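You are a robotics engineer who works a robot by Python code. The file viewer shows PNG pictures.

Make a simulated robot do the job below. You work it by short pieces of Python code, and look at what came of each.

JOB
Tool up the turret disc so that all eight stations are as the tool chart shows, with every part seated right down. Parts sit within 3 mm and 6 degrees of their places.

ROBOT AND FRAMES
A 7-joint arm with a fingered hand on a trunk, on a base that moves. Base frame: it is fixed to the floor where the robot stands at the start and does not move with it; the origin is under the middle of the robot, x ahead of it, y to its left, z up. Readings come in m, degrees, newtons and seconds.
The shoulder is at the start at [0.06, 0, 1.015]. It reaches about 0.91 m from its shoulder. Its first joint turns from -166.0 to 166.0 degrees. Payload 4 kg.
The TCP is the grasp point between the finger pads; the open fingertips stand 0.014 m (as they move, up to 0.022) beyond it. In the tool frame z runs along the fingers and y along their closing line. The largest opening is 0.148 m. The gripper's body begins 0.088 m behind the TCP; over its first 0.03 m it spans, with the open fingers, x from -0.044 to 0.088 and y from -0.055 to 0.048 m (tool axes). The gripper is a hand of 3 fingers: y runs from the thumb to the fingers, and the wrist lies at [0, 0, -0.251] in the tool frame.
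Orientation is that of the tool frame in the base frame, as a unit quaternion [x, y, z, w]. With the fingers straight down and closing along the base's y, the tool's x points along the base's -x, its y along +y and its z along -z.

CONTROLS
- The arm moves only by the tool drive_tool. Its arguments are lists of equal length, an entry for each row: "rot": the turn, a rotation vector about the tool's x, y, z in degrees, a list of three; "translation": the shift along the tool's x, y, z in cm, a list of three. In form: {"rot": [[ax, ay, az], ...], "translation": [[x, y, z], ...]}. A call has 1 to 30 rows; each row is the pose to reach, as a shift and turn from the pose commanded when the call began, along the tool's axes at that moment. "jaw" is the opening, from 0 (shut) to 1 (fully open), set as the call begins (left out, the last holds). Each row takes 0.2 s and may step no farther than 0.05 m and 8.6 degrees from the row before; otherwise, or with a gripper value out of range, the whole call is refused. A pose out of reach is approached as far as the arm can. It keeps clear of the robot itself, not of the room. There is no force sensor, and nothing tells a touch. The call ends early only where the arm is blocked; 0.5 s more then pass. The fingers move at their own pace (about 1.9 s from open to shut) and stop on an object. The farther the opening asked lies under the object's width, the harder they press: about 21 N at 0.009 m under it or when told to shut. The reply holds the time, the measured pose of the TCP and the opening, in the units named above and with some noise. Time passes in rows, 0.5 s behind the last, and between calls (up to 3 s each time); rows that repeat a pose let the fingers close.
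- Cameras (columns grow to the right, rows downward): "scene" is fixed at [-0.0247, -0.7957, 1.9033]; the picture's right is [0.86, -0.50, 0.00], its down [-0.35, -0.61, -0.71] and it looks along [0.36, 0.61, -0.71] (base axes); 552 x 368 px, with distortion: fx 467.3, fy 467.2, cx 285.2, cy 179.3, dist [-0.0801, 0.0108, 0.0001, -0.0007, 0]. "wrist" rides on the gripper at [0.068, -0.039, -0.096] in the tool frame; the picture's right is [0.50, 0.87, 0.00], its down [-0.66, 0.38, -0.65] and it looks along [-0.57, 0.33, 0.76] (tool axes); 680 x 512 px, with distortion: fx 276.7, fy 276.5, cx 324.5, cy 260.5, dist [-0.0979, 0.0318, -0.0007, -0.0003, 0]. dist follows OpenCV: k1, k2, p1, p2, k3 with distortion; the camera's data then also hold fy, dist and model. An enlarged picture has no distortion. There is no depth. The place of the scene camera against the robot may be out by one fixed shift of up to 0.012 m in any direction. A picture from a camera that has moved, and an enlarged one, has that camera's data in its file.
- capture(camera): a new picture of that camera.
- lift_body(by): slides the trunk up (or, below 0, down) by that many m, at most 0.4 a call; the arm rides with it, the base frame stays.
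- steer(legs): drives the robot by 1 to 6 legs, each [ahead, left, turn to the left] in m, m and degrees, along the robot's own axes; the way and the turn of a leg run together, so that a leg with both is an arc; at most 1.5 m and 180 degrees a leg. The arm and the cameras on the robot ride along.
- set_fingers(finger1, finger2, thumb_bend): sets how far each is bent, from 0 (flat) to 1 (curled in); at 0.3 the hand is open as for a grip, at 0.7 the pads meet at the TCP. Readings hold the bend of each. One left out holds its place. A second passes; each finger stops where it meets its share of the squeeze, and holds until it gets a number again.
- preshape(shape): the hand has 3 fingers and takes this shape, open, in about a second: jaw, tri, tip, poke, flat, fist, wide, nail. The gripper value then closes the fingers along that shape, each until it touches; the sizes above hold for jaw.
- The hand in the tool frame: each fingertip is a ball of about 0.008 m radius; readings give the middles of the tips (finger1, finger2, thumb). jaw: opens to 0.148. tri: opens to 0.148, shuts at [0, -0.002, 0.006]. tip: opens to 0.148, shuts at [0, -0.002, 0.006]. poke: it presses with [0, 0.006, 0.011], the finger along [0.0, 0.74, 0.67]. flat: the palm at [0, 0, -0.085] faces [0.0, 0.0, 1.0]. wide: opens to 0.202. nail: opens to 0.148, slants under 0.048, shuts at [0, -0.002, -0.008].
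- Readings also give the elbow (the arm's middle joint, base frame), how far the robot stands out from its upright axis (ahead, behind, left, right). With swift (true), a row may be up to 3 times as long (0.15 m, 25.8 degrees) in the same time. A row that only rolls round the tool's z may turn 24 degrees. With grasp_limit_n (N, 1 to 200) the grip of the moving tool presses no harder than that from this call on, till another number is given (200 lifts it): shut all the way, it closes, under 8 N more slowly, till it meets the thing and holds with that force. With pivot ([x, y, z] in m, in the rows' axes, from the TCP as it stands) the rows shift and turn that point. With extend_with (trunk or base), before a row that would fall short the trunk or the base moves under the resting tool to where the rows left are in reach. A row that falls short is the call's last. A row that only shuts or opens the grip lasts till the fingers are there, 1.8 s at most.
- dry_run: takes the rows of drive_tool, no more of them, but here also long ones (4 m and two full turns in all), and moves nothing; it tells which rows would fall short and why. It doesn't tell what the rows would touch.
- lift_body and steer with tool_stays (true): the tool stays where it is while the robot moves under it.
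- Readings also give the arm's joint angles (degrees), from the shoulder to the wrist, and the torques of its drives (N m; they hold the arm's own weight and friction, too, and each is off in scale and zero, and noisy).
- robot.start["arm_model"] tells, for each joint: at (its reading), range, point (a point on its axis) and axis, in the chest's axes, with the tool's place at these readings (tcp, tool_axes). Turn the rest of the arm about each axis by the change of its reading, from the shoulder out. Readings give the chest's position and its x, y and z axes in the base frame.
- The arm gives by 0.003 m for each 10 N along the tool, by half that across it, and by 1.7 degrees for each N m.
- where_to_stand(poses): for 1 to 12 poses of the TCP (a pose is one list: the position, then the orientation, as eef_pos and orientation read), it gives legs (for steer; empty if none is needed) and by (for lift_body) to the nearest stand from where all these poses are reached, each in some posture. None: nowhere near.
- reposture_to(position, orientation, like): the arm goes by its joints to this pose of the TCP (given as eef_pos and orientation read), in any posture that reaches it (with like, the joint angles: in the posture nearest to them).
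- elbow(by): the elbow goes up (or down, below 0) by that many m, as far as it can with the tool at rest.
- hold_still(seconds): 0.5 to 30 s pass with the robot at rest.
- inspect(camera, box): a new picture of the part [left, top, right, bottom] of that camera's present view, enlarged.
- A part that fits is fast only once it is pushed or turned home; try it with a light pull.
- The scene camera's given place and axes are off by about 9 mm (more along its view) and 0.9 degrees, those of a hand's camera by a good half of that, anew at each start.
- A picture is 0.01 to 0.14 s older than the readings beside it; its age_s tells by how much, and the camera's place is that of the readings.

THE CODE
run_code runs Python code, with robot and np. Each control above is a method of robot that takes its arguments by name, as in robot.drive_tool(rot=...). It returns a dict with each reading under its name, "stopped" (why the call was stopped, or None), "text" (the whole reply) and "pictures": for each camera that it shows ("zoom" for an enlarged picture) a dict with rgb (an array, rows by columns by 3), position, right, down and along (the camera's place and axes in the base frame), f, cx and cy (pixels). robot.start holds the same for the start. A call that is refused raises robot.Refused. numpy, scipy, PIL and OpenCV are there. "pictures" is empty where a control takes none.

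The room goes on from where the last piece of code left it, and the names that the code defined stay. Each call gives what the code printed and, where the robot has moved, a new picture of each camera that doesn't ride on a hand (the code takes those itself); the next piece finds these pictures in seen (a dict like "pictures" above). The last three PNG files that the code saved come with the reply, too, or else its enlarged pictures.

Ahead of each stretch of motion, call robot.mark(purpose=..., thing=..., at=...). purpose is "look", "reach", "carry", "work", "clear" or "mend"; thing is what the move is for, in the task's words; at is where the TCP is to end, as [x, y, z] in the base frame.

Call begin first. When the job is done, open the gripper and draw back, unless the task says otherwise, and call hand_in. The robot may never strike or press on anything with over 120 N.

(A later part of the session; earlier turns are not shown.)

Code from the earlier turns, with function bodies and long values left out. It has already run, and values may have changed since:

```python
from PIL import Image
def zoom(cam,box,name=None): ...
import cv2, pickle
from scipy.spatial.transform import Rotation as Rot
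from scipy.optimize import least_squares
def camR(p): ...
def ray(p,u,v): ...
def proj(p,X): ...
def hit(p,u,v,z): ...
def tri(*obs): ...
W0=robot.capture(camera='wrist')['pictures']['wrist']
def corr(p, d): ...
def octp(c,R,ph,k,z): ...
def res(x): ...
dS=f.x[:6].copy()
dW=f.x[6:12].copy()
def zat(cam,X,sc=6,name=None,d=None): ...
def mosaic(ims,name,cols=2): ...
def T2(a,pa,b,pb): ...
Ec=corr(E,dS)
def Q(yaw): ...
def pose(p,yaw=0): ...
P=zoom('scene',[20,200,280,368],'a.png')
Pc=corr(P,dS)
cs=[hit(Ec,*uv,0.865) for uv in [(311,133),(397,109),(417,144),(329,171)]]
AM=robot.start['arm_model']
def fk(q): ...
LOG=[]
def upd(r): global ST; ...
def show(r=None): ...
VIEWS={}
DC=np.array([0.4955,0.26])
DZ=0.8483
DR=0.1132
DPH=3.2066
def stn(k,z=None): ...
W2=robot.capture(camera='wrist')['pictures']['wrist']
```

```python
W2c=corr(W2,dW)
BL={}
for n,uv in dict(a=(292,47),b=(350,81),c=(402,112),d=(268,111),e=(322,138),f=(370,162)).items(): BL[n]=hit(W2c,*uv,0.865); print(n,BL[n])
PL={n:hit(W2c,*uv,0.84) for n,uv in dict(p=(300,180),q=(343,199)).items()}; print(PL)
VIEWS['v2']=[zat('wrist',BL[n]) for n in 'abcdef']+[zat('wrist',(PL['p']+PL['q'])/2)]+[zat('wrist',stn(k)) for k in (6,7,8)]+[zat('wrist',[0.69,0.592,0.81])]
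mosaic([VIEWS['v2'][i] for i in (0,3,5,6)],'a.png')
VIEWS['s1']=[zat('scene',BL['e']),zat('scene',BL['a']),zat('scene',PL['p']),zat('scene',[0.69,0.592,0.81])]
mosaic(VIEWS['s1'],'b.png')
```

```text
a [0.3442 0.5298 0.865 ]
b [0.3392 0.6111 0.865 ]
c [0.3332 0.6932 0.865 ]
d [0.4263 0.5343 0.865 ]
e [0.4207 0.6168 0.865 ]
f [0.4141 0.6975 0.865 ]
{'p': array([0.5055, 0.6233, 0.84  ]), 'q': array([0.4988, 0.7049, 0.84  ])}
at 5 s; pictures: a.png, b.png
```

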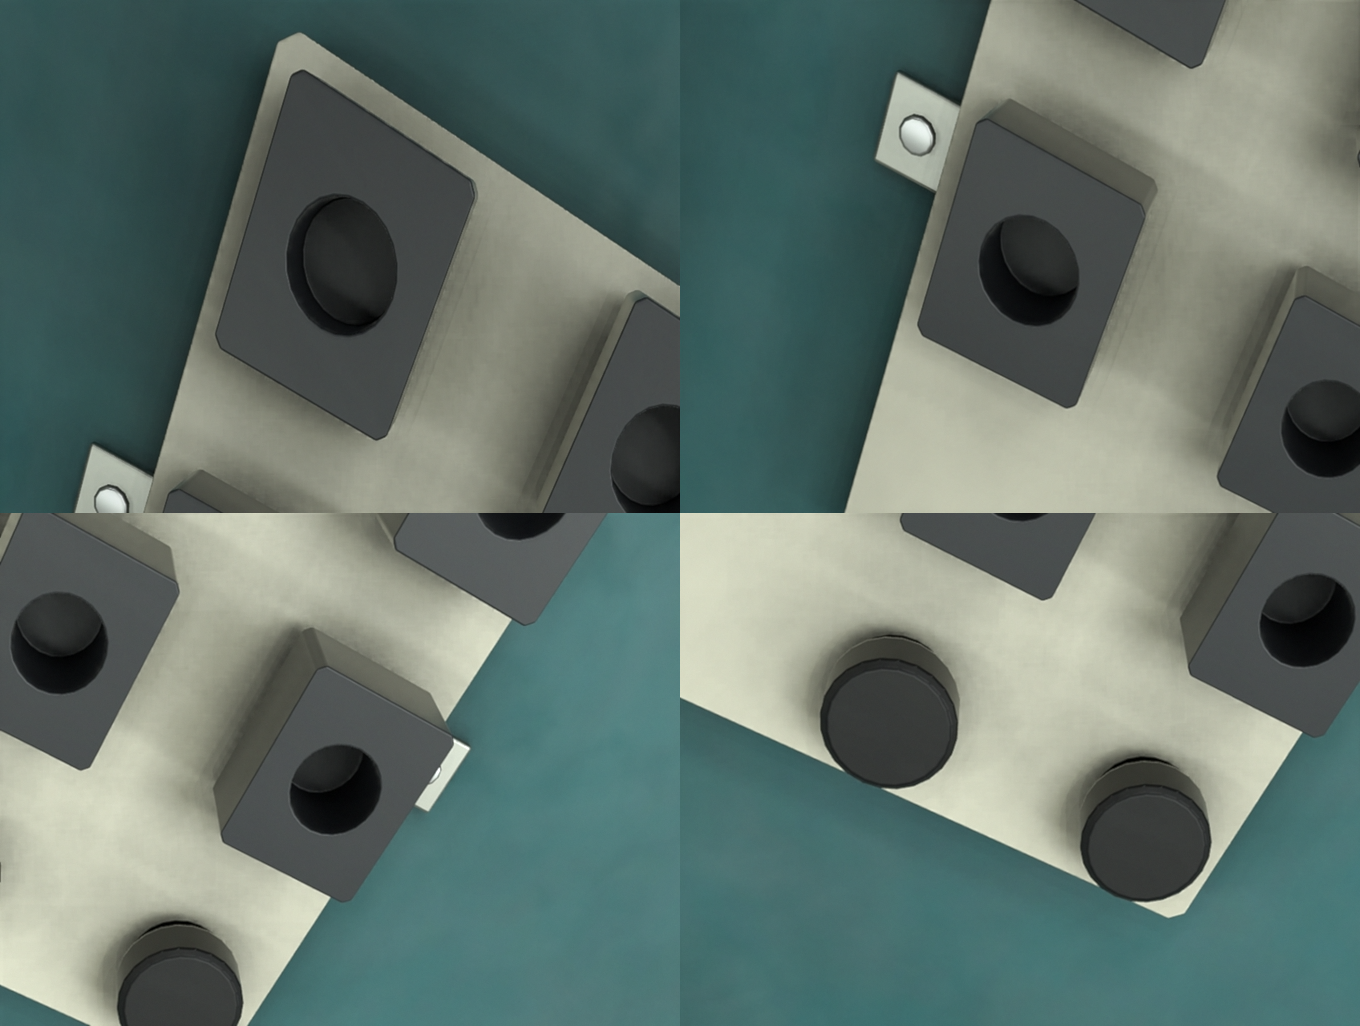

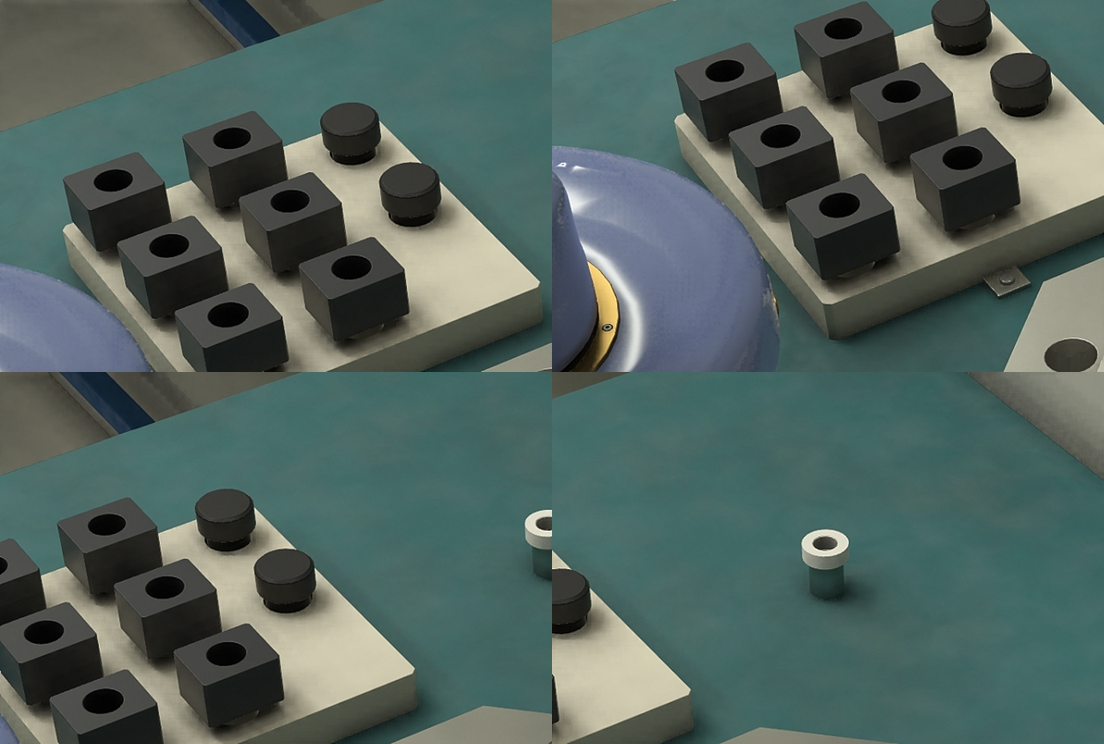

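```python
from scipy import ndimage as ndi
def ortho(p,X,half,res=0.0001):
    n=int(round(half/res)); g=np.arange(-n,n+1)*res
    xx,yy=np.meshgrid(g,g)  # col = x, row = y
    uv=proj(p,np.stack([X[0]+xx.ravel(),X[1]+yy.ravel(),np.full(xx.size,X[2])],1)).astype(np.float32)
    H,W=p['rgb'].shape[:2]
    im=cv2.remap(p['rgb'],uv[:,0].reshape(xx.shape),uv[:,1].reshape(xx.shape),cv2.INTER_CUBIC,borderMode=cv2.BORDER_REPLICATE)
    return im,n
def grads(im,s):
    f=np.sqrt(im.astype(np.float32)+4)
    return ndi.gaussian_filter(f,(s,s,0),order=(0,1,0)),ndi.gaussian_filter(f,(s,s,0),order=(1,0,0))
def fcirc(p,X,r,search=0.005,dr=0.0008,arc=None,fixr=False,win=0.0006,res=0.0001):
    im,n=ortho(p,X,r+search+dr+0.003,res); gx,gy=grads(im,2.0)
    th=np.radians(np.arange(0,360,4.0) if arc is None else np.arange(arc[0],arc[1],3.0)); c,s=np.cos(th),np.sin(th)
    def G(x,y):
        xi=np.clip(np.round(x).astype(int),0,2*n);yi=np.clip(np.round(y).astype(int),0,2*n)
        return np.linalg.norm(gx[yi,xi]*c[:,None]+gy[yi,xi]*s[:,None],axis=-1)
    m=int(search/res); o=np.arange(-m,m+1,2); ox,oy=[a.ravel() for a in np.meshgrid(o,o)]; best=(-1,)
    for rr in np.arange(r-dr,r+dr+1e-9,0.0002)/res:
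        sc=np.sqrt(G(n+ox[:,None]+rr*c,n+oy[:,None]+rr*s)).mean(1); i=sc.argmax()
        if sc[i]>best[0]: best=(sc[i],n+ox[i],n+oy[i],rr)
    _,cx,cy,rr=best
    if fixr: rr=r/res
    for it in range(2):
        t=np.arange(-win/res,win/res+.1,0.25); xs=cx+(rr+t[:,None])*c; ys=cy+(rr+t[:,None])*s
        g=np.sqrt(sum((ndi.map_coordinates(gx[...,k],[ys,xs],order=1)*c+ndi.map_coordinates(gy[...,k],[ys,xs],order=1)*s)**2 for k in range(3)))
        i=g.argmax(0); ok=(i>0)&(i<len(t)-1)&(g.max(0)>0.15*np.median(g.max(0))); px=xs[i,np.arange(len(th))][ok];py=ys[i,np.arange(len(th))][ok]
        ff=least_squares(lambda v:np.hypot(px-v[0],py-v[1])-(r/res if fixr else v[2]),[cx,cy,rr],loss='cauchy',f_scale=1.0); cx,cy,rr=ff.x
        if fixr: rr=r/res
    inl=(np.abs(ff.fun)<2).sum()/len(th)
    C=np.array([X[0]+(cx-n)*res,X[1]+(cy-n)*res,X[2]])
    v=np.clip(im.astype(float)*1.3,0,255).astype(np.uint8).copy()
    for a,b in zip(px,py): cv2.circle(v,(int(round(a)),int(round(b))),1,(255,0,0),-1)
    cv2.drawMarker(v,(int(round(cx)),int(round(cy))),(0,255,0),0,12)
    return dict(C=C,r=rr*res,inl=inl,vis=cv2.resize(v[::-1],(220,220),interpolation=cv2.INTER_AREA))
OBS=[]  # (view, feature, picture, uv of centre, radius / camera height)
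def addobs(view,feat,p,X,r,minin=0.55,**kw):
    d=dS if view[0]=='s' else dW; pc=corr(p,d); o=fcirc(pc,X,r,**kw)
    ok=o['inl']>=minin
    print(view,feat,o['C'],round(o['r']*1000,2),round(o['inl'],2),'' if ok else 'REJ')
    if ok: OBS.append((view,feat,{k:v for k,v in p.items() if k!='rgb'},proj(pc,o['C'])[0],o['r']/(pc['position'][2]-X[2])))
    return o
vis=[]
for v in ('v0','v1','s0'):
    for k in range(1,9): vis.append(addobs(v,'h%d'%k,VIEWS[v][k-1],stn(k),0.0142,dr=0.0012)['vis'])
for j,k in enumerate((6,7,8)): vis.append(addobs('v2','h%d'%k,VIEWS['v2'][7+j],stn(k),0.0142,search=0.008)['vis'])
for j,n_ in enumerate('abcdef'): vis.append(addobs('v2','b'+n_,VIEWS['v2'][j],BL[n_],0.012,dr=0.0012)['vis'])
for j,n_ in enumerate('abcdef'): vis.append(addobs('s0','b'+n_,VIEWS['s1'][1],BL[n_]-[0,0.01,0],0.012,search=0.012)['vis'])
mosaic(vis,'a.png',8)
```

```text
v0 h1 [0.3831 0.2528 0.8483] 15.32 1.0 
v0 h2 [0.4213 0.1752 0.8483] 15.33 0.98 
v0 h3 [0.5033 0.1472 0.8483] 15.15 0.98 
v0 h4 [0.5808 0.1853 0.8483] 15.09 0.98 
v0 h5 [0.6085 0.2673 0.8483] 15.07 0.72 
v0 h6 [0.5705 0.3449 0.8483] 15.06 0.74 
v0 h7 [0.4888 0.373  0.8483] 15.13 0.96 
v0 h8 [0.4111 0.3348 0.8483] 15.24 1.0 
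v1 h1 [0.3838 0.2535 0.8483] 15.46 0.99 
v1 h2 [0.4222 0.1753 0.8483] 15.44 0.99 
v1 h3 [0.5047 0.1473 0.8483] 15.33 0.99 
v1 h4 [0.5829 0.1858 0.8483] 15.2 0.98 
v1 h5 [0.611  0.2683 0.8483] 15.2 0.84 
v1 h6 [0.5727 0.3466 0.8483] 15.19 0.84 
v1 h7 [0.4901 0.3747 0.8483] 15.25 1.0 
v1 h8 [0.4119 0.3362 0.8483] 15.38 0.99 
s0 h1 [0.3822 0.2534 0.8483] 15.08 0.97 
s0 h2 [0.4205 0.1757 0.8483] 15.08 0.96 
s0 h3 [0.5027 0.1477 0.8483] 15.09 0.96 
s0 h4 [0.5806 0.1858 0.8483] 15.05 0.97 
s0 h5 [0.6082 0.2675 0.8483] 15.05 0.88 
s0 h6 [0.5697 0.345  0.8483] 15.09 0.63 
s0 h7 [0.4878 0.3732 0.8483] 15.04 0.66 
s0 h8 [0.4101 0.3352 0.8483] 15.12 0.88 
v2 h6 [0.5707 0.3514 0.8483] 14.28 0.53 REJ
v2 h7 [0.4892 0.3801 0.8483] 15.34 0.99 
v2 h8 [0.4112 0.3417 0.8483] 15.35 0.71 
v2 ba [0.3451 0.5298 0.865 ] 12.28 0.91 
v2 bb [0.3397 0.6122 0.865 ] 12.27 0.99 
v2 bc [0.3344 0.6947 0.865 ] 12.23 0.96 
v2 bd [0.4274 0.5351 0.865 ] 12.26 0.96 
v2 be [0.4221 0.6175 0.865 ] 12.19 0.97 
v2 bf [0.4168 0.6999 0.865 ] 12.11 0.96 
s0 ba [0.3421 0.5119 0.865 ] 11.95 0.73 
s0 bb [0.3367 0.5945 0.865 ] 11.87 0.77 
s0 bc [0.3314 0.6769 0.865 ] 11.85 0.66 
s0 bd [0.425  0.5171 0.865 ] 11.89 0.77 
s0 be [0.4195 0.5996 0.865 ] 11.84 0.81 
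s0 bf [0.4142 0.6822 0.865 ] 11.85 0.66
at 5 s; pictures: a.png
```

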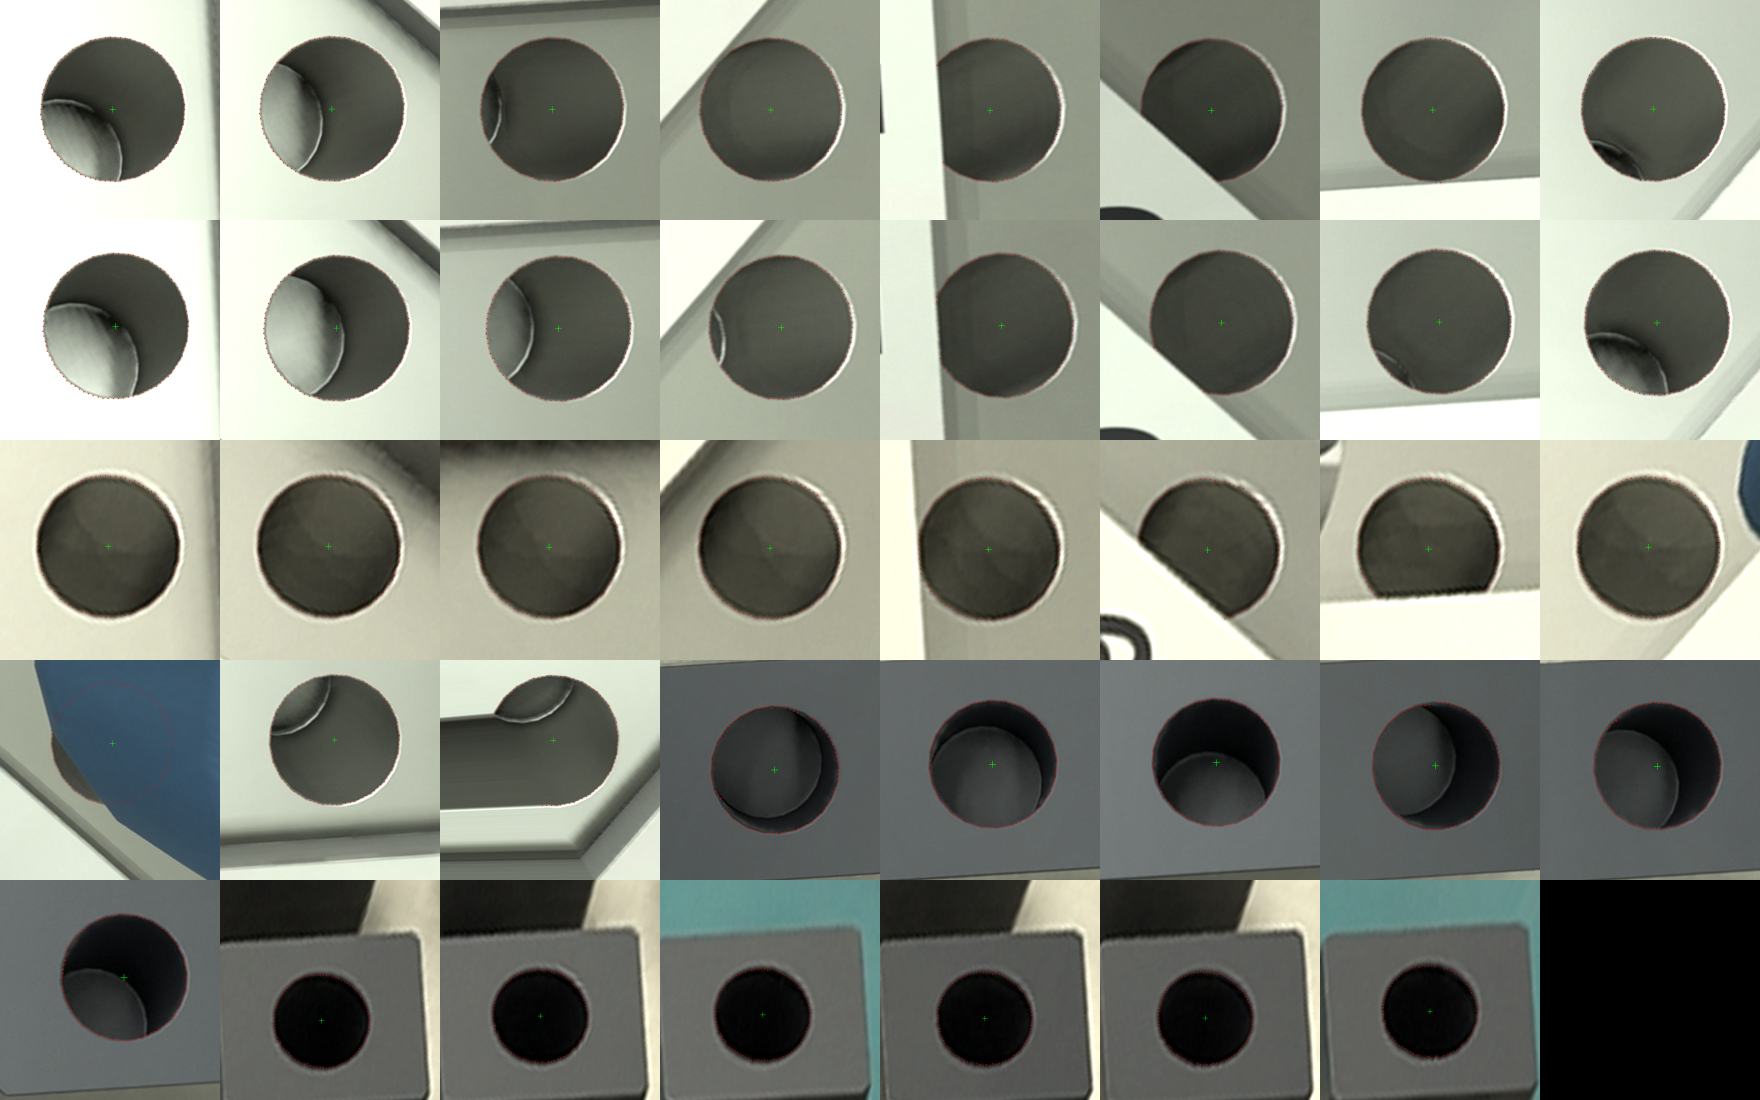

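```python
FE={}   # free features: name -> [x,y,group]
GZ={'b':[0.865,0.012]}  # group -> z, radius
for n_ in 'abcdef': FE['b'+n_]=[BL[n_][0],BL[n_][1]-0.005,'b']
HR=0.015; VD={}
def BA(sv=(0.0003,0.0006),verbose=True,skip=()):
    global dS,dW,DC,DZ,DR,DPH,HR,VD
    obs=[o for o in OBS if o[0] not in skip]
    vs=sorted({o[0] for o in obs if o[0][0]!='s'}); fs=sorted({o[1] for o in obs if o[1] in FE}); gs=sorted({FE[k][2] for k in fs})
    x0=np.r_[dS,dW,DC,DZ,DR,DPH,HR,np.ravel([FE[k][:2] for k in fs]),np.ravel([GZ[g] for g in gs]),np.zeros(6*len(vs))]
    i1=18+2*len(fs); i2=i1+2*len(gs)
    Rm=[camR(o[2]) for o in obs]; vi=[vs.index(o[0]) if o[0][0]!='s' else -1 for o in obs]
    def rs(x,parts=False):
        out=[]
        Rs=Rot.from_rotvec(x[3:6]).as_matrix(); Rw=Rot.from_rotvec(x[9:12]).as_matrix()
        Rv=Rot.from_rotvec(x[i2:].reshape(-1,6)[:,3:]).as_matrix()
        for (v,ft,p,uv,ra),R,j in zip(obs,Rm,vi):
            if ft in FE:
                a=18+2*fs.index(ft); b=i1+2*gs.index(FE[ft][2]); X=np.array([x[a],x[a+1],x[b]]); rr=x[b+1]
            else: X=np.array(octp(x[12:14],x[15],x[16],int(ft[1]),x[14])); rr=x[17]
            if j<0: pos=p['position']+R@x[:3]; R2=R@Rs
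            else: pos=p['position']+R@x[6:9]+x[i2+6*j:i2+6*j+3]; R2=Rv[j]@R@Rw
            d=R2@np.array([(uv[0]-p['cx'])/p['f'],(uv[1]-p['cy'])/p['f'],1]); e=(pos+d*(X[2]-pos[2])/d[2]-X)[:2]
            s=0.0004 if j<0 else 0.00015
            out.append([e[0]/s,e[1]/s,(ra*(pos[2]-X[2])-rr)/(0.0004 if j<0 else 0.00015)])
        if parts: return np.array(out)
        V=x[i2:].reshape(-1,6)
        return np.r_[np.ravel(out),x[:3]/0.009,x[3:6]/0.009,x[6:9]/0.003,x[9:12]/0.005,(V[:,:3]/sv[0]).ravel(),(V[:,3:]/sv[1]).ravel()]
    f=least_squares(rs,x0,loss='soft_l1',x_scale=0.001); x=f.x; sd=np.sqrt(np.diag(np.linalg.inv(f.jac.T@f.jac)))
    dS,dW=x[:6].copy(),x[6:12].copy(); DC=x[12:14].copy(); DZ,DR,DPH,HR=x[14:18]
    for i,k in enumerate(fs): FE[k][:2]=x[18+2*i:20+2*i]
    for i,g in enumerate(gs): GZ[g]=list(x[i1+2*i:i1+2*i+2])
    VD={v:x[i2+6*j:i2+6*j+6] for j,v in enumerate(vs)}
    print('cost',round(f.cost,1),'n',len(obs),'dW mm/mrad',(dW*1000).round(2),'sd',(sd[6:12]*1000).round(2))
    print('disc',DC,round(DZ,4),round(DR,4),round(np.degrees(DPH),2),round(HR,5),'sd',(sd[12:17]*1000).round(2))
    if verbose:
        print('dS',(dS*1000).round(1)); print({k:np.round(FE[k][:2],4).tolist() for k in fs},{g:np.round(GZ[g],4).tolist() for g in gs})
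        P=rs(x,True)
        for v in sorted({o[0] for o in obs}): print(v,'rms',np.sqrt((P[[o[0]==v for o in obs]]**2).mean(0)).round(1),(VD[v]*1000).round(2) if v in VD else '')
    return f
f=BA()
print(VIEWS['v1'][0]['position'],VIEWS['v1'][0]['right'],VIEWS['v1'][0]['along'])
```

```text
cost 15.8 n 38 dW mm/mrad [ 0.6   0.06  0.77  1.34  3.81 -4.62] sd [2.97 2.86 3.12 1.02 1.38 1.1 ]
disc [0.5005 0.2636] 0.8424 0.1154 183.83 0.01547 sd [3.   3.06 3.08 0.17 1.41]
dS [  2.6   1.8 -23.    8.3   4.3   2.6]
{'ba': [0.3468, 0.5298], 'bb': [0.341, 0.6148], 'bc': [0.3353, 0.6999], 'bd': [0.4318, 0.5355], 'be': [0.426, 0.6205], 'bf': [0.4204, 0.7056]} {'b': [0.8516, 0.0126]}
s0 rms [0.2 0.2 0.7] 
v0 rms [0.5 0.3 0.7] [-0.08 -0.07  0.41  0.19 -0.3   0.08]
v1 rms [0.3 0.4 0.7] [ 0.05  0.06 -0.34 -0.2   0.45 -0.08]
v2 rms [0.1 0.1 0.5] [ 0.03  0.02 -0.02 -0.   -0.07  0.07]
[0.2755 0.1487 1.2769] [-0.5005  0.8657  0.0004] [ 0.5661  0.3276 -0.7565]
at 5 s; pictures: none, as the robot has not moved
```

```python
R0=np.array(AM['tool_axes']).T
MR=R0.T@camR(W0); MT=np.array([0.0676,-0.039,-0.096])
def tcp_of(p):
    R=camR(p)@MR.T; return np.array(p['position'])-R@MT, Rot.from_matrix(R)
POSELOG=[]
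def now():
    global WP
    WP=robot.capture(camera='wrist')['pictures']['wrist']; return tcp_of(WP)
def yaw_of(R):
    x=R.apply([-1,0,0]); return np.degrees(np.arctan2(x[1],x[0]))
def tilt_of(R):
    z=R.apply([0,0,1]); return np.degrees(z[:2])
def plan(P0,Rz,wps,blend=0.04,acc=0.34):
    # wps: (pos, Rot, metres per row); returns poses, one for each row
    Ps=[np.array(P0,float)]+[np.array(w[0],float) for w in wps]; Rs=[Rz]+[w[1] for w in wps]; vs=[w[2] for w in wps]; n=len(wps)
    L=[np.linalg.norm(Ps[i+1]-Ps[i]) for i in range(n)]
    def at(u):
        i=min(int(u),n-1); t=u-i
        return Ps[i]+(Ps[i+1]-Ps[i])*t, Rs[i]*Rot.from_rotvec((Rs[i].inv()*Rs[i+1]).as_rotvec()*t)
    bl=blend if hasattr(blend,'__len__') else [blend]*n
    fr=[(min(0.5,bl[j-1]/max(L[j-1],1e-6)),min(0.5,bl[j-1]/max(L[j],1e-6))) for j in range(1,n)]
    us=np.linspace(0,n,120*n+1); P=[];R=[];V=[]
    for u in us:
        p,r=at(u)
        for j in range(1,n):
            a,b=fr[j-1]
            if a>0 and b>0 and j-a<u<j+b:
                t=0.5*(u-(j-a))/a if u<j else 0.5+0.5*(u-j)/b
                pa,ra=at(j-a); pb,rb=at(j+b)
                p=(1-t)**2*pa+2*t*(1-t)*Ps[j]+t*t*pb
                r=Rs[j]*Rot.from_rotvec((1-t)**2*(Rs[j].inv()*ra).as_rotvec()+t*t*(Rs[j].inv()*rb).as_rotvec())
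        P.append(p);R.append(r.as_quat());V.append(vs[min(int(u),n-1)])
    P=np.array(P);R=Rot.from_quat(R)
    dp=np.linalg.norm(np.diff(P,axis=0),axis=1); da=np.degrees((R[:-1].inv()*R[1:]).magnitude())
    ds=np.maximum(np.maximum(dp/0.047,da/8.1),1e-9)
    vl=np.minimum(1,np.array(V[:-1])*ds/np.maximum(dp,1e-12)); v=np.r_[0,vl[1:],0]
    for i in range(1,len(v)): v[i]=min(v[i],np.sqrt(v[i-1]**2+2*acc*ds[i-1]))
    for i in range(len(v)-2,-1,-1): v[i]=min(v[i],np.sqrt(v[i+1]**2+2*acc*ds[i]))
    t=np.r_[0,np.cumsum(2*ds/(v[:-1]+v[1:]))]; N=max(1,int(np.ceil(t[-1]-1e-6))); out=[]
    for tt in np.linspace(0,t[-1],N+1)[1:]:
        k=np.interp(tt,t,np.arange(len(t))); i=min(int(k),len(t)-2); w=k-i
        out.append((P[i]+(P[i+1]-P[i])*w,R[i]*Rot.from_rotvec((R[i].inv()*R[i+1]).as_rotvec()*w)))
    return out
def rows_of(P0,Rz,poses):
    return dict(translation=[(Rz.inv().apply(p-P0)*100).tolist() for p,r in poses],rot=[np.degrees((Rz.inv()*r).as_rotvec()).tolist() for p,r in poses])
CMD=None
def go(wps,jaw=None,blend=0.04,frm=None,dry=False,pre=0,post=0,quiet=False,**kw):
    # frm: None = from the measured pose; 'cmd' = from the last aim (for moves in contact)
    global CMD
    P0,Rz=CMD if frm=='cmd' else now()
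    poses=[(P0,Rz)]*pre+plan(P0,Rz,wps,blend); poses+=[poses[-1]]*post
    if dry:
        print(len(poses),'rows:',robot.dry_run(**rows_of(P0,Rz,poses[:30] if len(poses)<=30 else poses[1::2]))['text']); return
    while poses:
        part,poses=poses[:30],poses[30:]
        a=rows_of(P0,Rz,part); a.update(kw)
        if jaw is not None: a['jaw']=float(jaw)
        r=upd(robot.drive_tool(**a)); P0,Rz=part[-1]; jaw=None
        if r['stopped']: print('STOPPED',r['text']); break
    CMD=(P0,Rz); P,R=now(); POSELOG.append((P,R,r))
    if not quiet: print('t',r['time'],'tcp',P,'err mm',((P-P0)*1000).round(1),'yaw',round(yaw_of(R),2),'tilt',tilt_of(R).round(2),'open',r['opening'],'q',r['joint angles'])
    return r
def snap(name='a.png'): now(); Image.fromarray(WP['rgb']).save(name)
P,R=now(); print(P,yaw_of(R),tilt_of(R))
go([([0.346,0.535,1.0],Q(-60),0.047),([0.343,0.53,0.85],Q(-86.2),0.047)],dry=True)
robot.mark(purpose='reach',thing='black block',at=[0.343,0.53,0.845])
go([([0.35,0.54,1.0],Q(-60),0.047)],jaw=0.6); show(); snap()
```

```text
[0.3816 0.5972 1.1821] 0.35674765059154007 [0.0237 0.053 ]
14 rows: every row is in reach
fingertips at the last pose, as now bent (base frame): [[0.379, 0.603, 0.844], [0.388, 0.461, 0.844], [0.261, 0.524, 0.844]]
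t 7.3 tcp [0.3494 0.5391 1.0006] err mm [-0.6 -0.9  0.6] yaw -59.86 tilt [-0.22 -0.24] open 0.0901 q [-22.8, -1.3, 4.6, 136.0, 0.1, 45.7, -2.4]
{'stopped': None, 'time': 7.3, 'eef_pos': [0.3494, 0.539, 1.0004], 'orientation': [0.5, 0.866, -0.003, -0.002], 'opening': 0.0901, 'bend': [0.46, 0.46, 0.46], 'fingertips': [[0.0447, 0.0257, 0.0063], [-0.0456, 0.0259, 0.0056], [0.0008, -0.0532, 0.0059]], 'joint angles': [-22.8, -1.3, 4.6, 136.0, 0.1, 45.7, -2.4], 'joint torques': [0.01, -4.81, -0.08, -5.23, -0.02, 0.03, 0.07], 'robot x, y, heading': [0.0415, 0.4077, -0.0], 'chest position': [0.0393, 0.4072, 1.1143]}
at 7 s; pictures: scene, a.png
```

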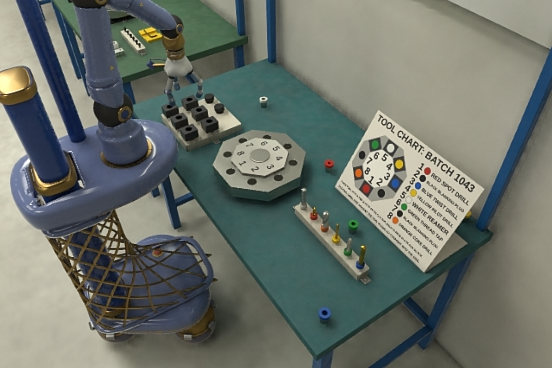

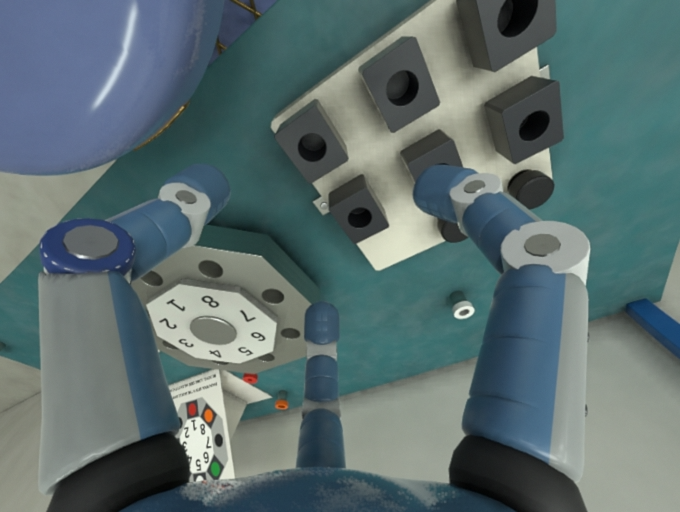

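```python
def fX(k): return np.array([FE[k][0],FE[k][1],GZ[FE[k][2]][0]])
def look(view,feats,search=0.003,name='b.png',**kw):
    vis=[]
    for k in feats:
        X,r=(fX(k),GZ[FE[k][2]][1]) if k in FE else (stn(int(k[1])),HR)
        dist=np.linalg.norm(X-WP['position']); sc=float(np.clip(dist/0.05,2,6))
        p=zat('wrist',X,sc); VIEWS.setdefault(view,[]).append(p)
        vis.append(addobs(view,k,p,X,r,search=search,dr=0.0004,**kw)['vis'])
    if name: mosaic(vis,name,min(len(vis),8))
look('v3',['ba','bb','bd','bf','h7','h8','h6'],search=0.006)
f=BA()
zat('scene',[0.35,0.54,1.05],name='a.png');
```

```text
v3 ba [0.3466 0.5285 0.8516] 12.72 0.83 
v3 bb [0.3407 0.6139 0.8516] 12.74 0.96 
v3 bd [0.4323 0.5342 0.8516] 12.51 0.94 
v3 bf [0.4206 0.7052 0.8516] 12.5 0.94 
v3 h7 [0.4937 0.3763 0.8424] 15.54 1.0 
v3 h8 [0.4141 0.3368 0.8424] 15.59 0.97 
v3 h6 [0.578  0.3479 0.8424] 15.47 0.99 
cost 21.5 n 45 dW mm/mrad [ 1.21 -0.37  0.41  1.71  3.52 -4.67] sd [0.64 2.   2.27 0.78 1.27 1.05]
disc [0.4994 0.2637] 0.8432 0.1152 183.83 0.01545 sd [0.5  0.5  3.03 0.17 1.33]
dS [  1.7   1.5 -21.8   8.3   4.2   2.6]
{'ba': [0.3458, 0.5296], 'bb': [0.3401, 0.6145], 'bc': [0.3345, 0.6995], 'bd': [0.4308, 0.5353], 'be': [0.425, 0.6202], 'bf': [0.4194, 0.7051]} {'b': [0.8523, 0.0125]}
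s0 rms [0.2 0.2 0.7] 
v0 rms [0.6 0.4 0.7] [-0.07 -0.02  0.76  0.36 -0.44  0.2 ]
v1 rms [0.3 0.4 0.7] [ 0.05  0.13 -0.16 -0.01  0.26  0.04]
v2 rms [0.3 0.2 0.5] [ 0.01 -0.11  0.17 -0.35 -0.14  0.05]
v3 rms [0.3 0.3 0.6] [ 0.    0.01 -0.97  0.26  0.15 -0.24]
at 7 s; pictures: b.png, a.png
```

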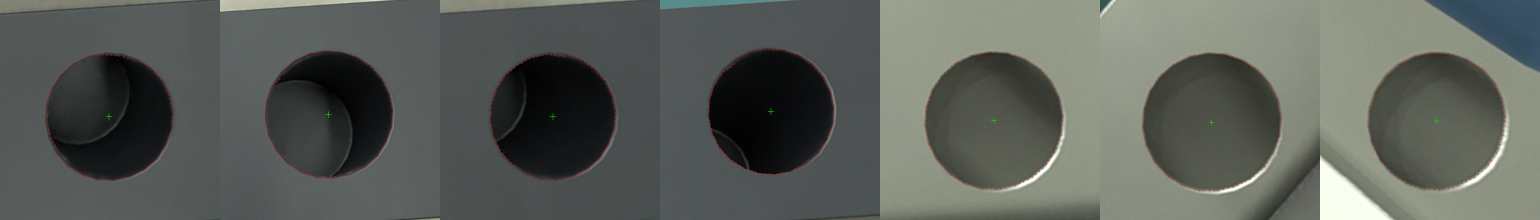

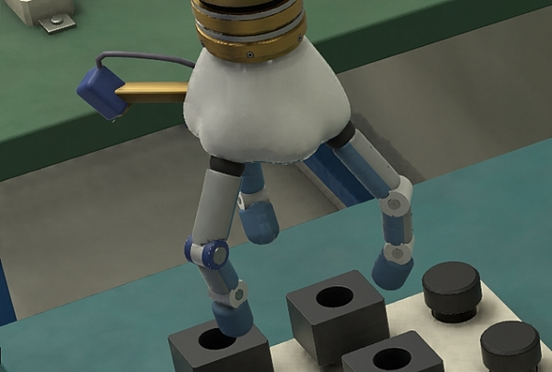

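```python
def tips(r=None):
    P,R=now(); return P+R.apply(np.array((r or ST)['fingertips']))
def draw_balls(p,d,Xs,rad,up=2):
    pc=corr(p,d); im=cv2.resize(p['rgb'],None,fx=up,fy=up,interpolation=cv2.INTER_CUBIC)
    for X in Xs:
        uv=proj(pc,X)[0]; dist=(X-pc['position'])@pc['along']
        cv2.circle(im,tuple(((uv+.5)*up-.5).round().astype(int).tolist()),int(round(rad*pc['f']/dist*up)),(255,0,0),1)
    return im
tp=tips(); p=zat('scene',tp.mean(0))
im1=draw_balls(p,dS,tp,0.008)
ims=[draw_balls(zat('wrist',t,4),dW,[t],0.008,1) for t in tp]
Image.fromarray(im1).save('a.png'); mosaic(ims,'b.png',3)
def frect(p,X,yaw,hl=0.028,hw=0.020,sides=(0,1,2,3),win=0.0025,res=0.0001):
    im,n=ortho(p,X,0.042,res); gx,gy=grads(im,1.5); pts=[]; a=np.radians(yaw)
    for it,w in enumerate((win,0.0007)):
        pts=[]
        if it==0: v=np.array([0,0,a,hl,hw])
        for s in sides:
            an=v[2]+s*np.pi/2; nn=np.array([np.cos(an),np.sin(an)]); tt=np.array([-nn[1],nn[0]]); h,e=(v[3],v[4]) if s%2==0 else (v[4],v[3])
            for u in np.linspace(-e+0.004,e-0.004,25):
                t=np.arange(-w,w,res/4); q=(v[:2]+tt*u)[None]+(h+t)[:,None]*nn; xs,ys=n+q[:,0]/res,n+q[:,1]/res
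                g=np.sqrt(sum((ndi.map_coordinates(gx[...,k],[ys,xs],order=1)*nn[0]+ndi.map_coordinates(gy[...,k],[ys,xs],order=1)*nn[1])**2 for k in range(3)))
                pts.append([s,*q[g.argmax()]])
        pts=np.array(pts)
        def rs(v):
            an=v[2]+pts[:,0]*np.pi/2
            return np.r_[((pts[:,1]-v[0])*np.cos(an)+(pts[:,2]-v[1])*np.sin(an)-np.where(pts[:,0]%2==0,v[3],v[4]))/0.0001,(v[3]-hl)/0.002,(v[4]-hw)/0.002,v[:2]/0.002]
        ff=least_squares(rs,v,loss='cauchy',x_scale=[.001,.001,.03,.001,.001]); v=ff.x
    vis=np.clip(im*1.3,0,255).astype(np.uint8)
    for s,x,y in pts: cv2.circle(vis,(int(n+x/res),int(n+y/res)),2,(255,0,0),-1)
    return dict(C=np.array([X[0]+v[0],X[1]+v[1],X[2]]),yaw=np.degrees(v[2]),hl=v[3],hw=v[4],inl=(abs(ff.fun)<2).mean(),vis=cv2.resize(vis[::-1],(300,300),interpolation=cv2.INTER_AREA))
vis=[];BY={}
for j,n_ in enumerate('abcdef'):
    o=frect(corr(VIEWS['v2'][j],dW),fX('b'+n_),3.8,0.029,0.021); vis.append(o.pop('vis')); print(n_,o); BY[n_]=o['yaw']
mosaic(vis,'c.png',6)
```

```text
a {'C': array([0.3458, 0.5298, 0.8523]), 'yaw': np.float64(3.845453132578528), 'hl': np.float64(0.027042724167014875), 'hw': np.float64(0.02201964667046552), 'inl': np.float64(1.0)}
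b {'C': array([0.34  , 0.6147, 0.8523]), 'yaw': np.float64(3.8135990785970133), 'hl': np.float64(0.027030646244068854), 'hw': np.float64(0.02200854462430086), 'inl': np.float64(1.0)}
c {'C': array([0.3344, 0.6999, 0.8523]), 'yaw': np.float64(3.782121306184614), 'hl': np.float64(0.02703741388728203), 'hw': np.float64(0.021845529703893463), 'inl': np.float64(0.9807692307692307)}
d {'C': array([0.4306, 0.5355, 0.8523]), 'yaw': np.float64(3.845409069861677), 'hl': np.float64(0.026967256123799976), 'hw': np.float64(0.022011887988838543), 'inl': np.float64(0.9519230769230769)}
e {'C': array([0.4251, 0.6203, 0.8523]), 'yaw': np.float64(3.8159231839399577), 'hl': np.float64(0.026757646526645387), 'hw': np.float64(0.021971488705647392), 'inl': np.float64(0.9711538461538461)}
f {'C': array([0.4194, 0.7054, 0.8523]), 'yaw': np.float64(3.8642813221289027), 'hl': np.float64(0.026763057212334934), 'hw': np.float64(0.02177380163804501), 'inl': np.float64(0.9326923076923077)}
at 7 s; pictures: a.png, c.png
```

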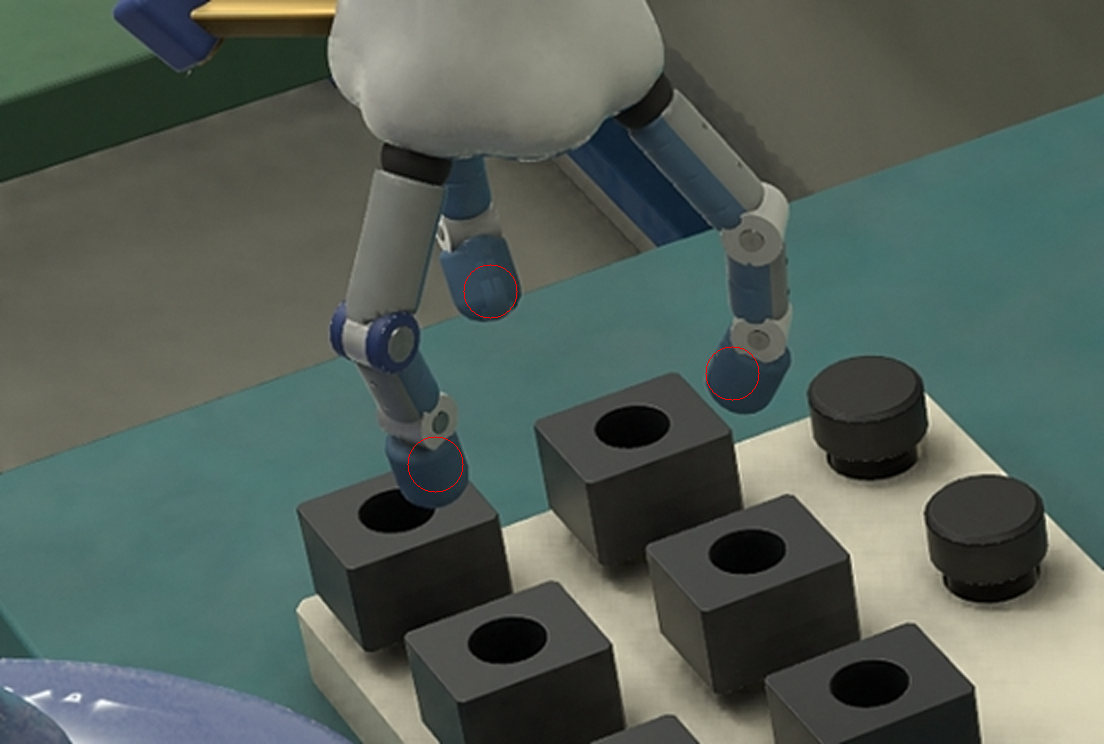

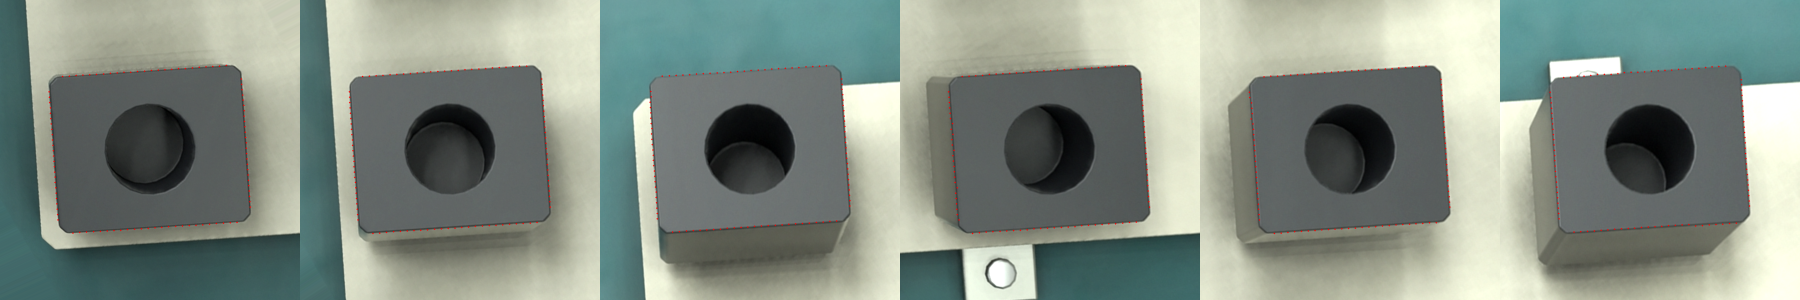

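View /workdir/runs/start0/b.png

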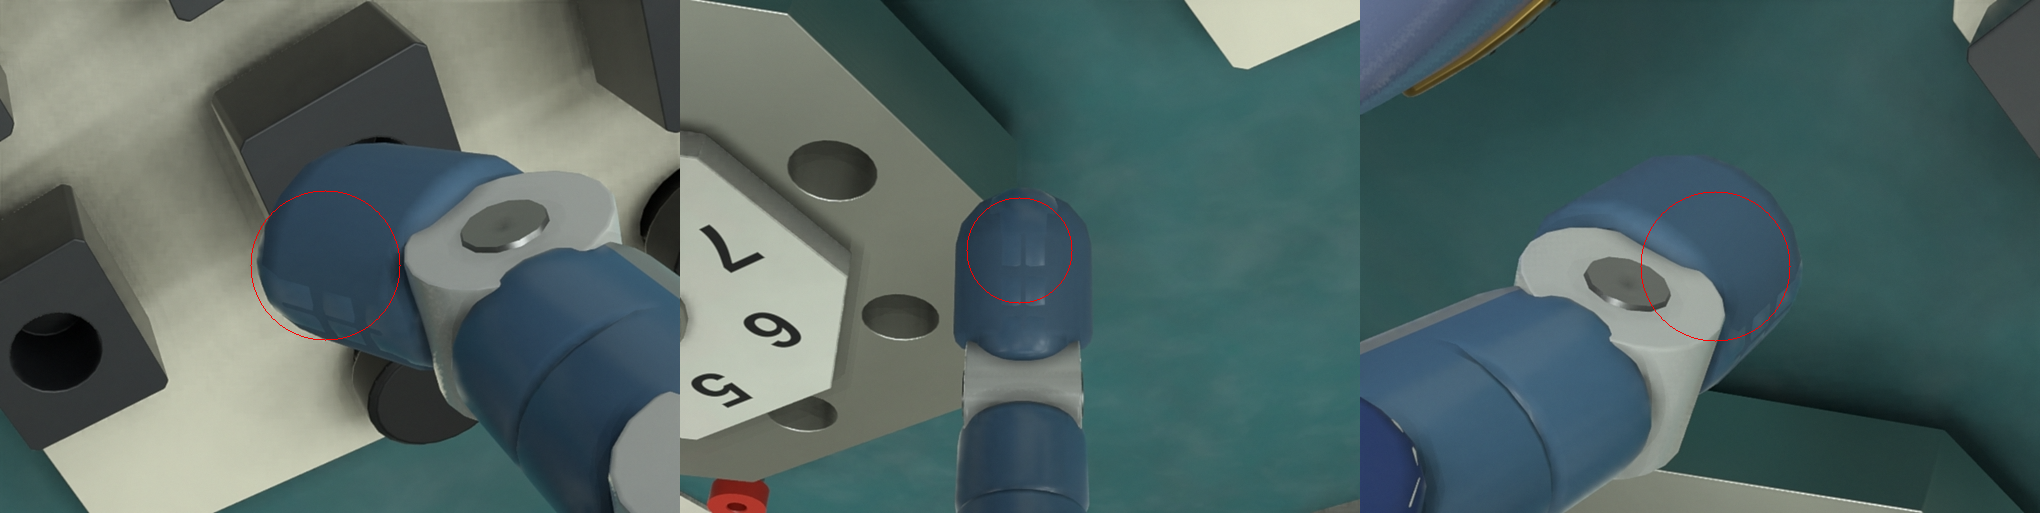

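```python
pc=corr(VIEWS['s1'][1],dS)
def zof(pc,uv,xy):
    o,d=ray(pc,*uv); t=((np.array(xy)-o[:2])@d[:2])/(d[:2]@d[:2]); return (o+t*d)[2]
top=hit(pc,811-552,239,GZ['b'][0]); print(top,'block bottom',zof(pc,(824-552,279),top[:2]))
print('tray corner',hit(pc,831-552,304,0.806),hit(pc,835-552,339,0.777))
X=fX('ba')
robot.mark(purpose='reach',thing='black block',at=[X[0],X[1],0.8465])
go([([X[0],X[1],0.90],Q(-86.17),0.047),([X[0],X[1],0.8465],Q(-86.17),0.025)],jaw=0.47,blend=0.02); snap()
zat('scene',X,name='b.png');
```

```text
[0.3183 0.5068 0.8523] block bottom 0.8200039158737575
tray corner [0.3206 0.498  0.806 ] [0.3192 0.4992 0.777 ]
t 9.4 tcp [0.3467 0.5291 0.8459] err mm [ 0.9 -0.5 -0.6] yaw -86.42 tilt [0.25 0.2 ] open 0.0693 q [-25.0, 24.6, 1.0, 143.7, -2.0, 11.5, 24.7]
at 9 s; pictures: scene, a.png, b.png
```

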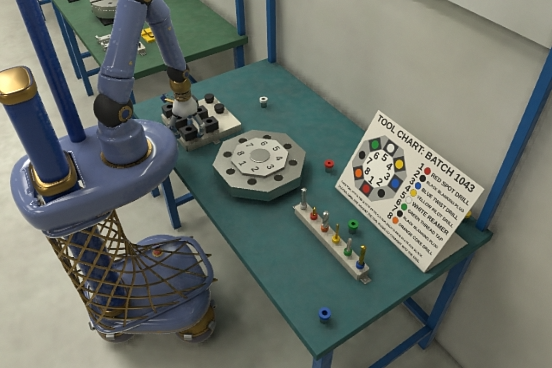

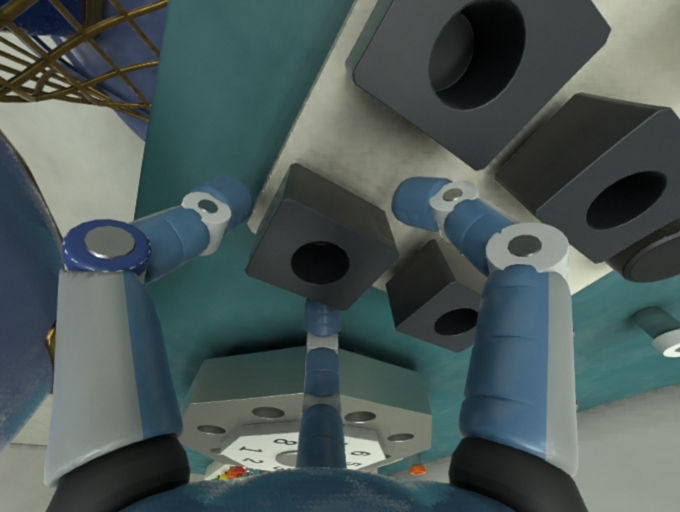

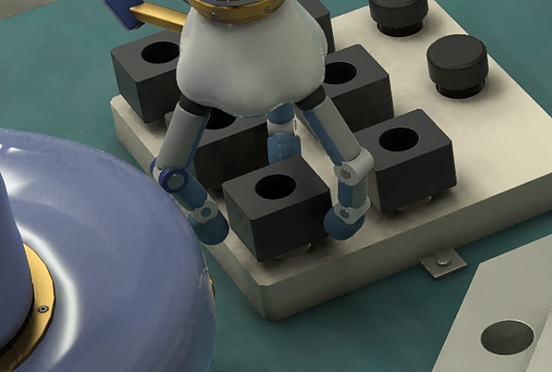

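```python
look('v4',['ba','bb','be','h7','h8','h1'],search=0.004,name='c.png')
f=BA()
p=zat('wrist',fX('ba')-[0,0,0.01],2.5,'a.png'); pA=corr(p,dW)
p=zat('wrist',stn(8,0.85),3,'b.png'); pB=corr(p,dW)
```

```text
v4 ba [0.3467 0.5285 0.8523] 12.4 0.78 
v4 bb [0.341  0.614  0.8523] 12.69 0.74 
v4 be [0.4266 0.6196 0.8523] 12.41 0.96 
v4 h7 [0.4923 0.3775 0.8432] 15.07 0.66 
v4 h8 [0.4132 0.3381 0.8432] 15.18 0.74 
v4 h1 [0.3847 0.2546 0.8432] 15.06 0.57 
cost 32.5 n 51 dW mm/mrad [ 0.6  -0.49  0.22  1.57  4.26 -4.82] sd [0.46 1.95 2.26 0.72 0.98 1.02]
disc [0.4993 0.2633] 0.8434 0.1152 183.85 0.01541 sd [0.41 0.4  2.98 0.12 1.32]
dS [  2.9   2.  -21.7   8.6   3.5   2.9]
{'ba': [0.3457, 0.5291], 'bb': [0.3399, 0.6139], 'bc': [0.3343, 0.6988], 'bd': [0.4306, 0.5348], 'be': [0.4248, 0.6196], 'bf': [0.4191, 0.7044]} {'b': [0.853, 0.0125]}
s0 rms [0.2 0.4 0.7] 
v0 rms [0.6 0.3 0.7] [-0.08  0.02  0.82  0.35 -0.48  0.17]
v1 rms [0.3 0.4 0.8] [ 0.05  0.14 -0.15 -0.02  0.21 -0.02]
v2 rms [0.2 0.2 0.7] [-0.07 -0.15  0.25 -0.5  -0.02 -0.16]
v3 rms [0.4 0.3 0.6] [ 0.38 -0.22 -0.84  0.38  0.15 -0.62]
v4 rms [0.4 0.4 1.8] [-0.16  0.21 -0.06 -0.14 -0.07  1.  ]
at 9 s; pictures: c.png, a.png, b.png
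```

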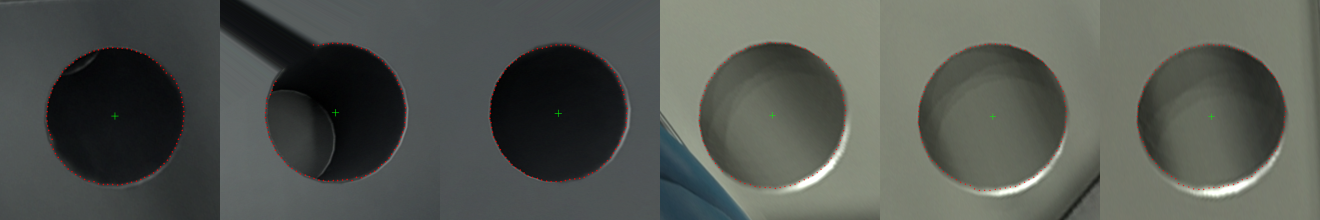

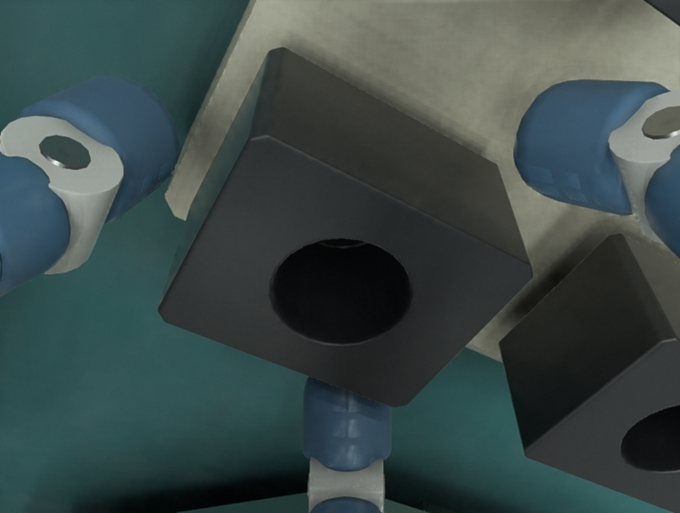

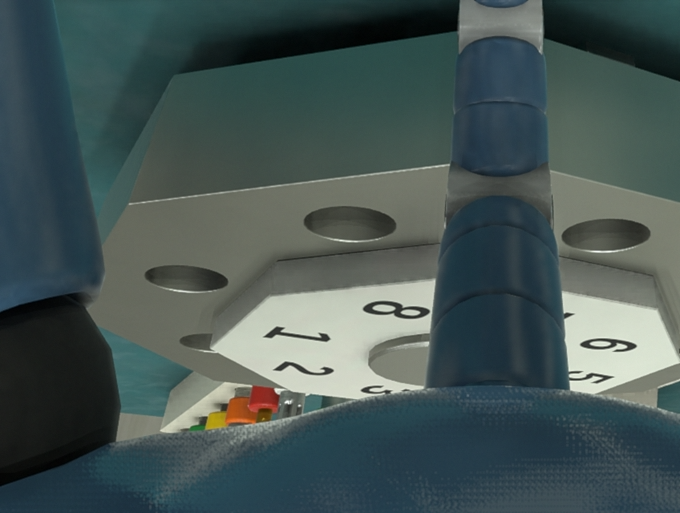

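```python
OBS[:]=[o for o in OBS if not(o[0]=='v4' and o[1][0]=='h')]
f=BA(verbose=False); print(GZ,FE)
t=hit(pA,262,138,GZ['b'][0]); print('block corner',t,zof(pA,(279,47),t[:2]))
t=hit(pA,531,272,GZ['b'][0]); print('block corner',t,zof(pA,(499,166),t[:2]))
b=hit(pB,277,260,DZ); print('hub',b,np.linalg.norm(b[:2]-DC),zof(pB,(273,284),b[:2]))
b=hit(pB,129,203,DZ); print('disc',b,np.linalg.norm(b[:2]-DC),zof(pB,(175,75),b[:2]))
print(ST['fingertips'],ST['eef_pos'],now()[0])
```

```text
cost 24.8 n 48 dW mm/mrad [ 0.7  -0.39  0.38  1.71  3.63 -4.94] sd [0.5  1.96 2.26 0.78 1.22 1.05]
disc [0.4994 0.2632] 0.8436 0.1151 183.85 0.01543 sd [0.41 0.42 2.98 0.14 1.32]
{'b': [np.float64(0.8528586079172054), np.float64(0.012508404401999821)]} {'ba': [np.float64(0.3458589867981446), np.float64(0.528952565685143), 'b'], 'bb': [np.float64(0.340123871531302), np.float64(0.6137811288888578), 'b'], 'bc': [np.float64(0.33450306096347676), np.float64(0.6986231108887817), 'b'], 'bd': [np.float64(0.43079708134030814), np.float64(0.5346396025501315), 'b'], 'be': [np.float64(0.425021004829291), np.float64(0.619394358732909), 'b'], 'bf': [np.float64(0.41933429119363913), np.float64(0.704284602671796), 'b']}
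block corner [0.3194 0.5479 0.8529] 0.8178022904637536
block corner [0.3704 0.5512 0.8529] 0.8177931266287106
hub [0.4051 0.2936 0.8436] 0.09907079584890781 0.851307304060996
disc [0.3454 0.3161 0.8436] 0.16287223499278417 0.799522342509792
[[0.0371, 0.0209, 0.0058], [-0.0371, 0.0214, 0.0062], [-0.0004, -0.0414, 0.0059]] [0.3465, 0.5292, 0.8449] [0.3467 0.5291 0.8459]
at 9 s; pictures: none, as the robot has not moved
```

```python
def grip(jaw,n=1,**kw):
    r=upd(robot.drive_tool(rot=[[0,0,0]]*n,translation=[[0,0,0]]*n,jaw=float(jaw),**kw)); P,R=now()
    print('t',r['time'],'open',r['opening'],'bend',r['bend'],'tips',r['fingertips'],'tcp',P,r['stopped']); return r
grip(0.27)
p=zat('wrist',fX('ba')-[0,0,0.01],2,'a.png')
o=frect(corr(p,dW),fX('ba'),3.83,0.027,0.022); Image.fromarray(o.pop('vis')).save('b.png'); print(o)
```

```text
t 10.7 open 0.0493 bend [0.59, 0.58, 0.57] tips [[0.0268, 0.0122, 0.0038], [-0.0262, 0.0125, 0.0037], [0.0, -0.0283, 0.0042]] tcp [0.3461 0.5294 0.8456] None
{'C': array([0.348 , 0.5288, 0.8529]), 'yaw': np.float64(5.312596748288676), 'hl': np.float64(0.027864955588894253), 'hw': np.float64(0.022151992674174656), 'inl': np.float64(0.625)}
at 11 s; pictures: scene, a.png, b.png
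```

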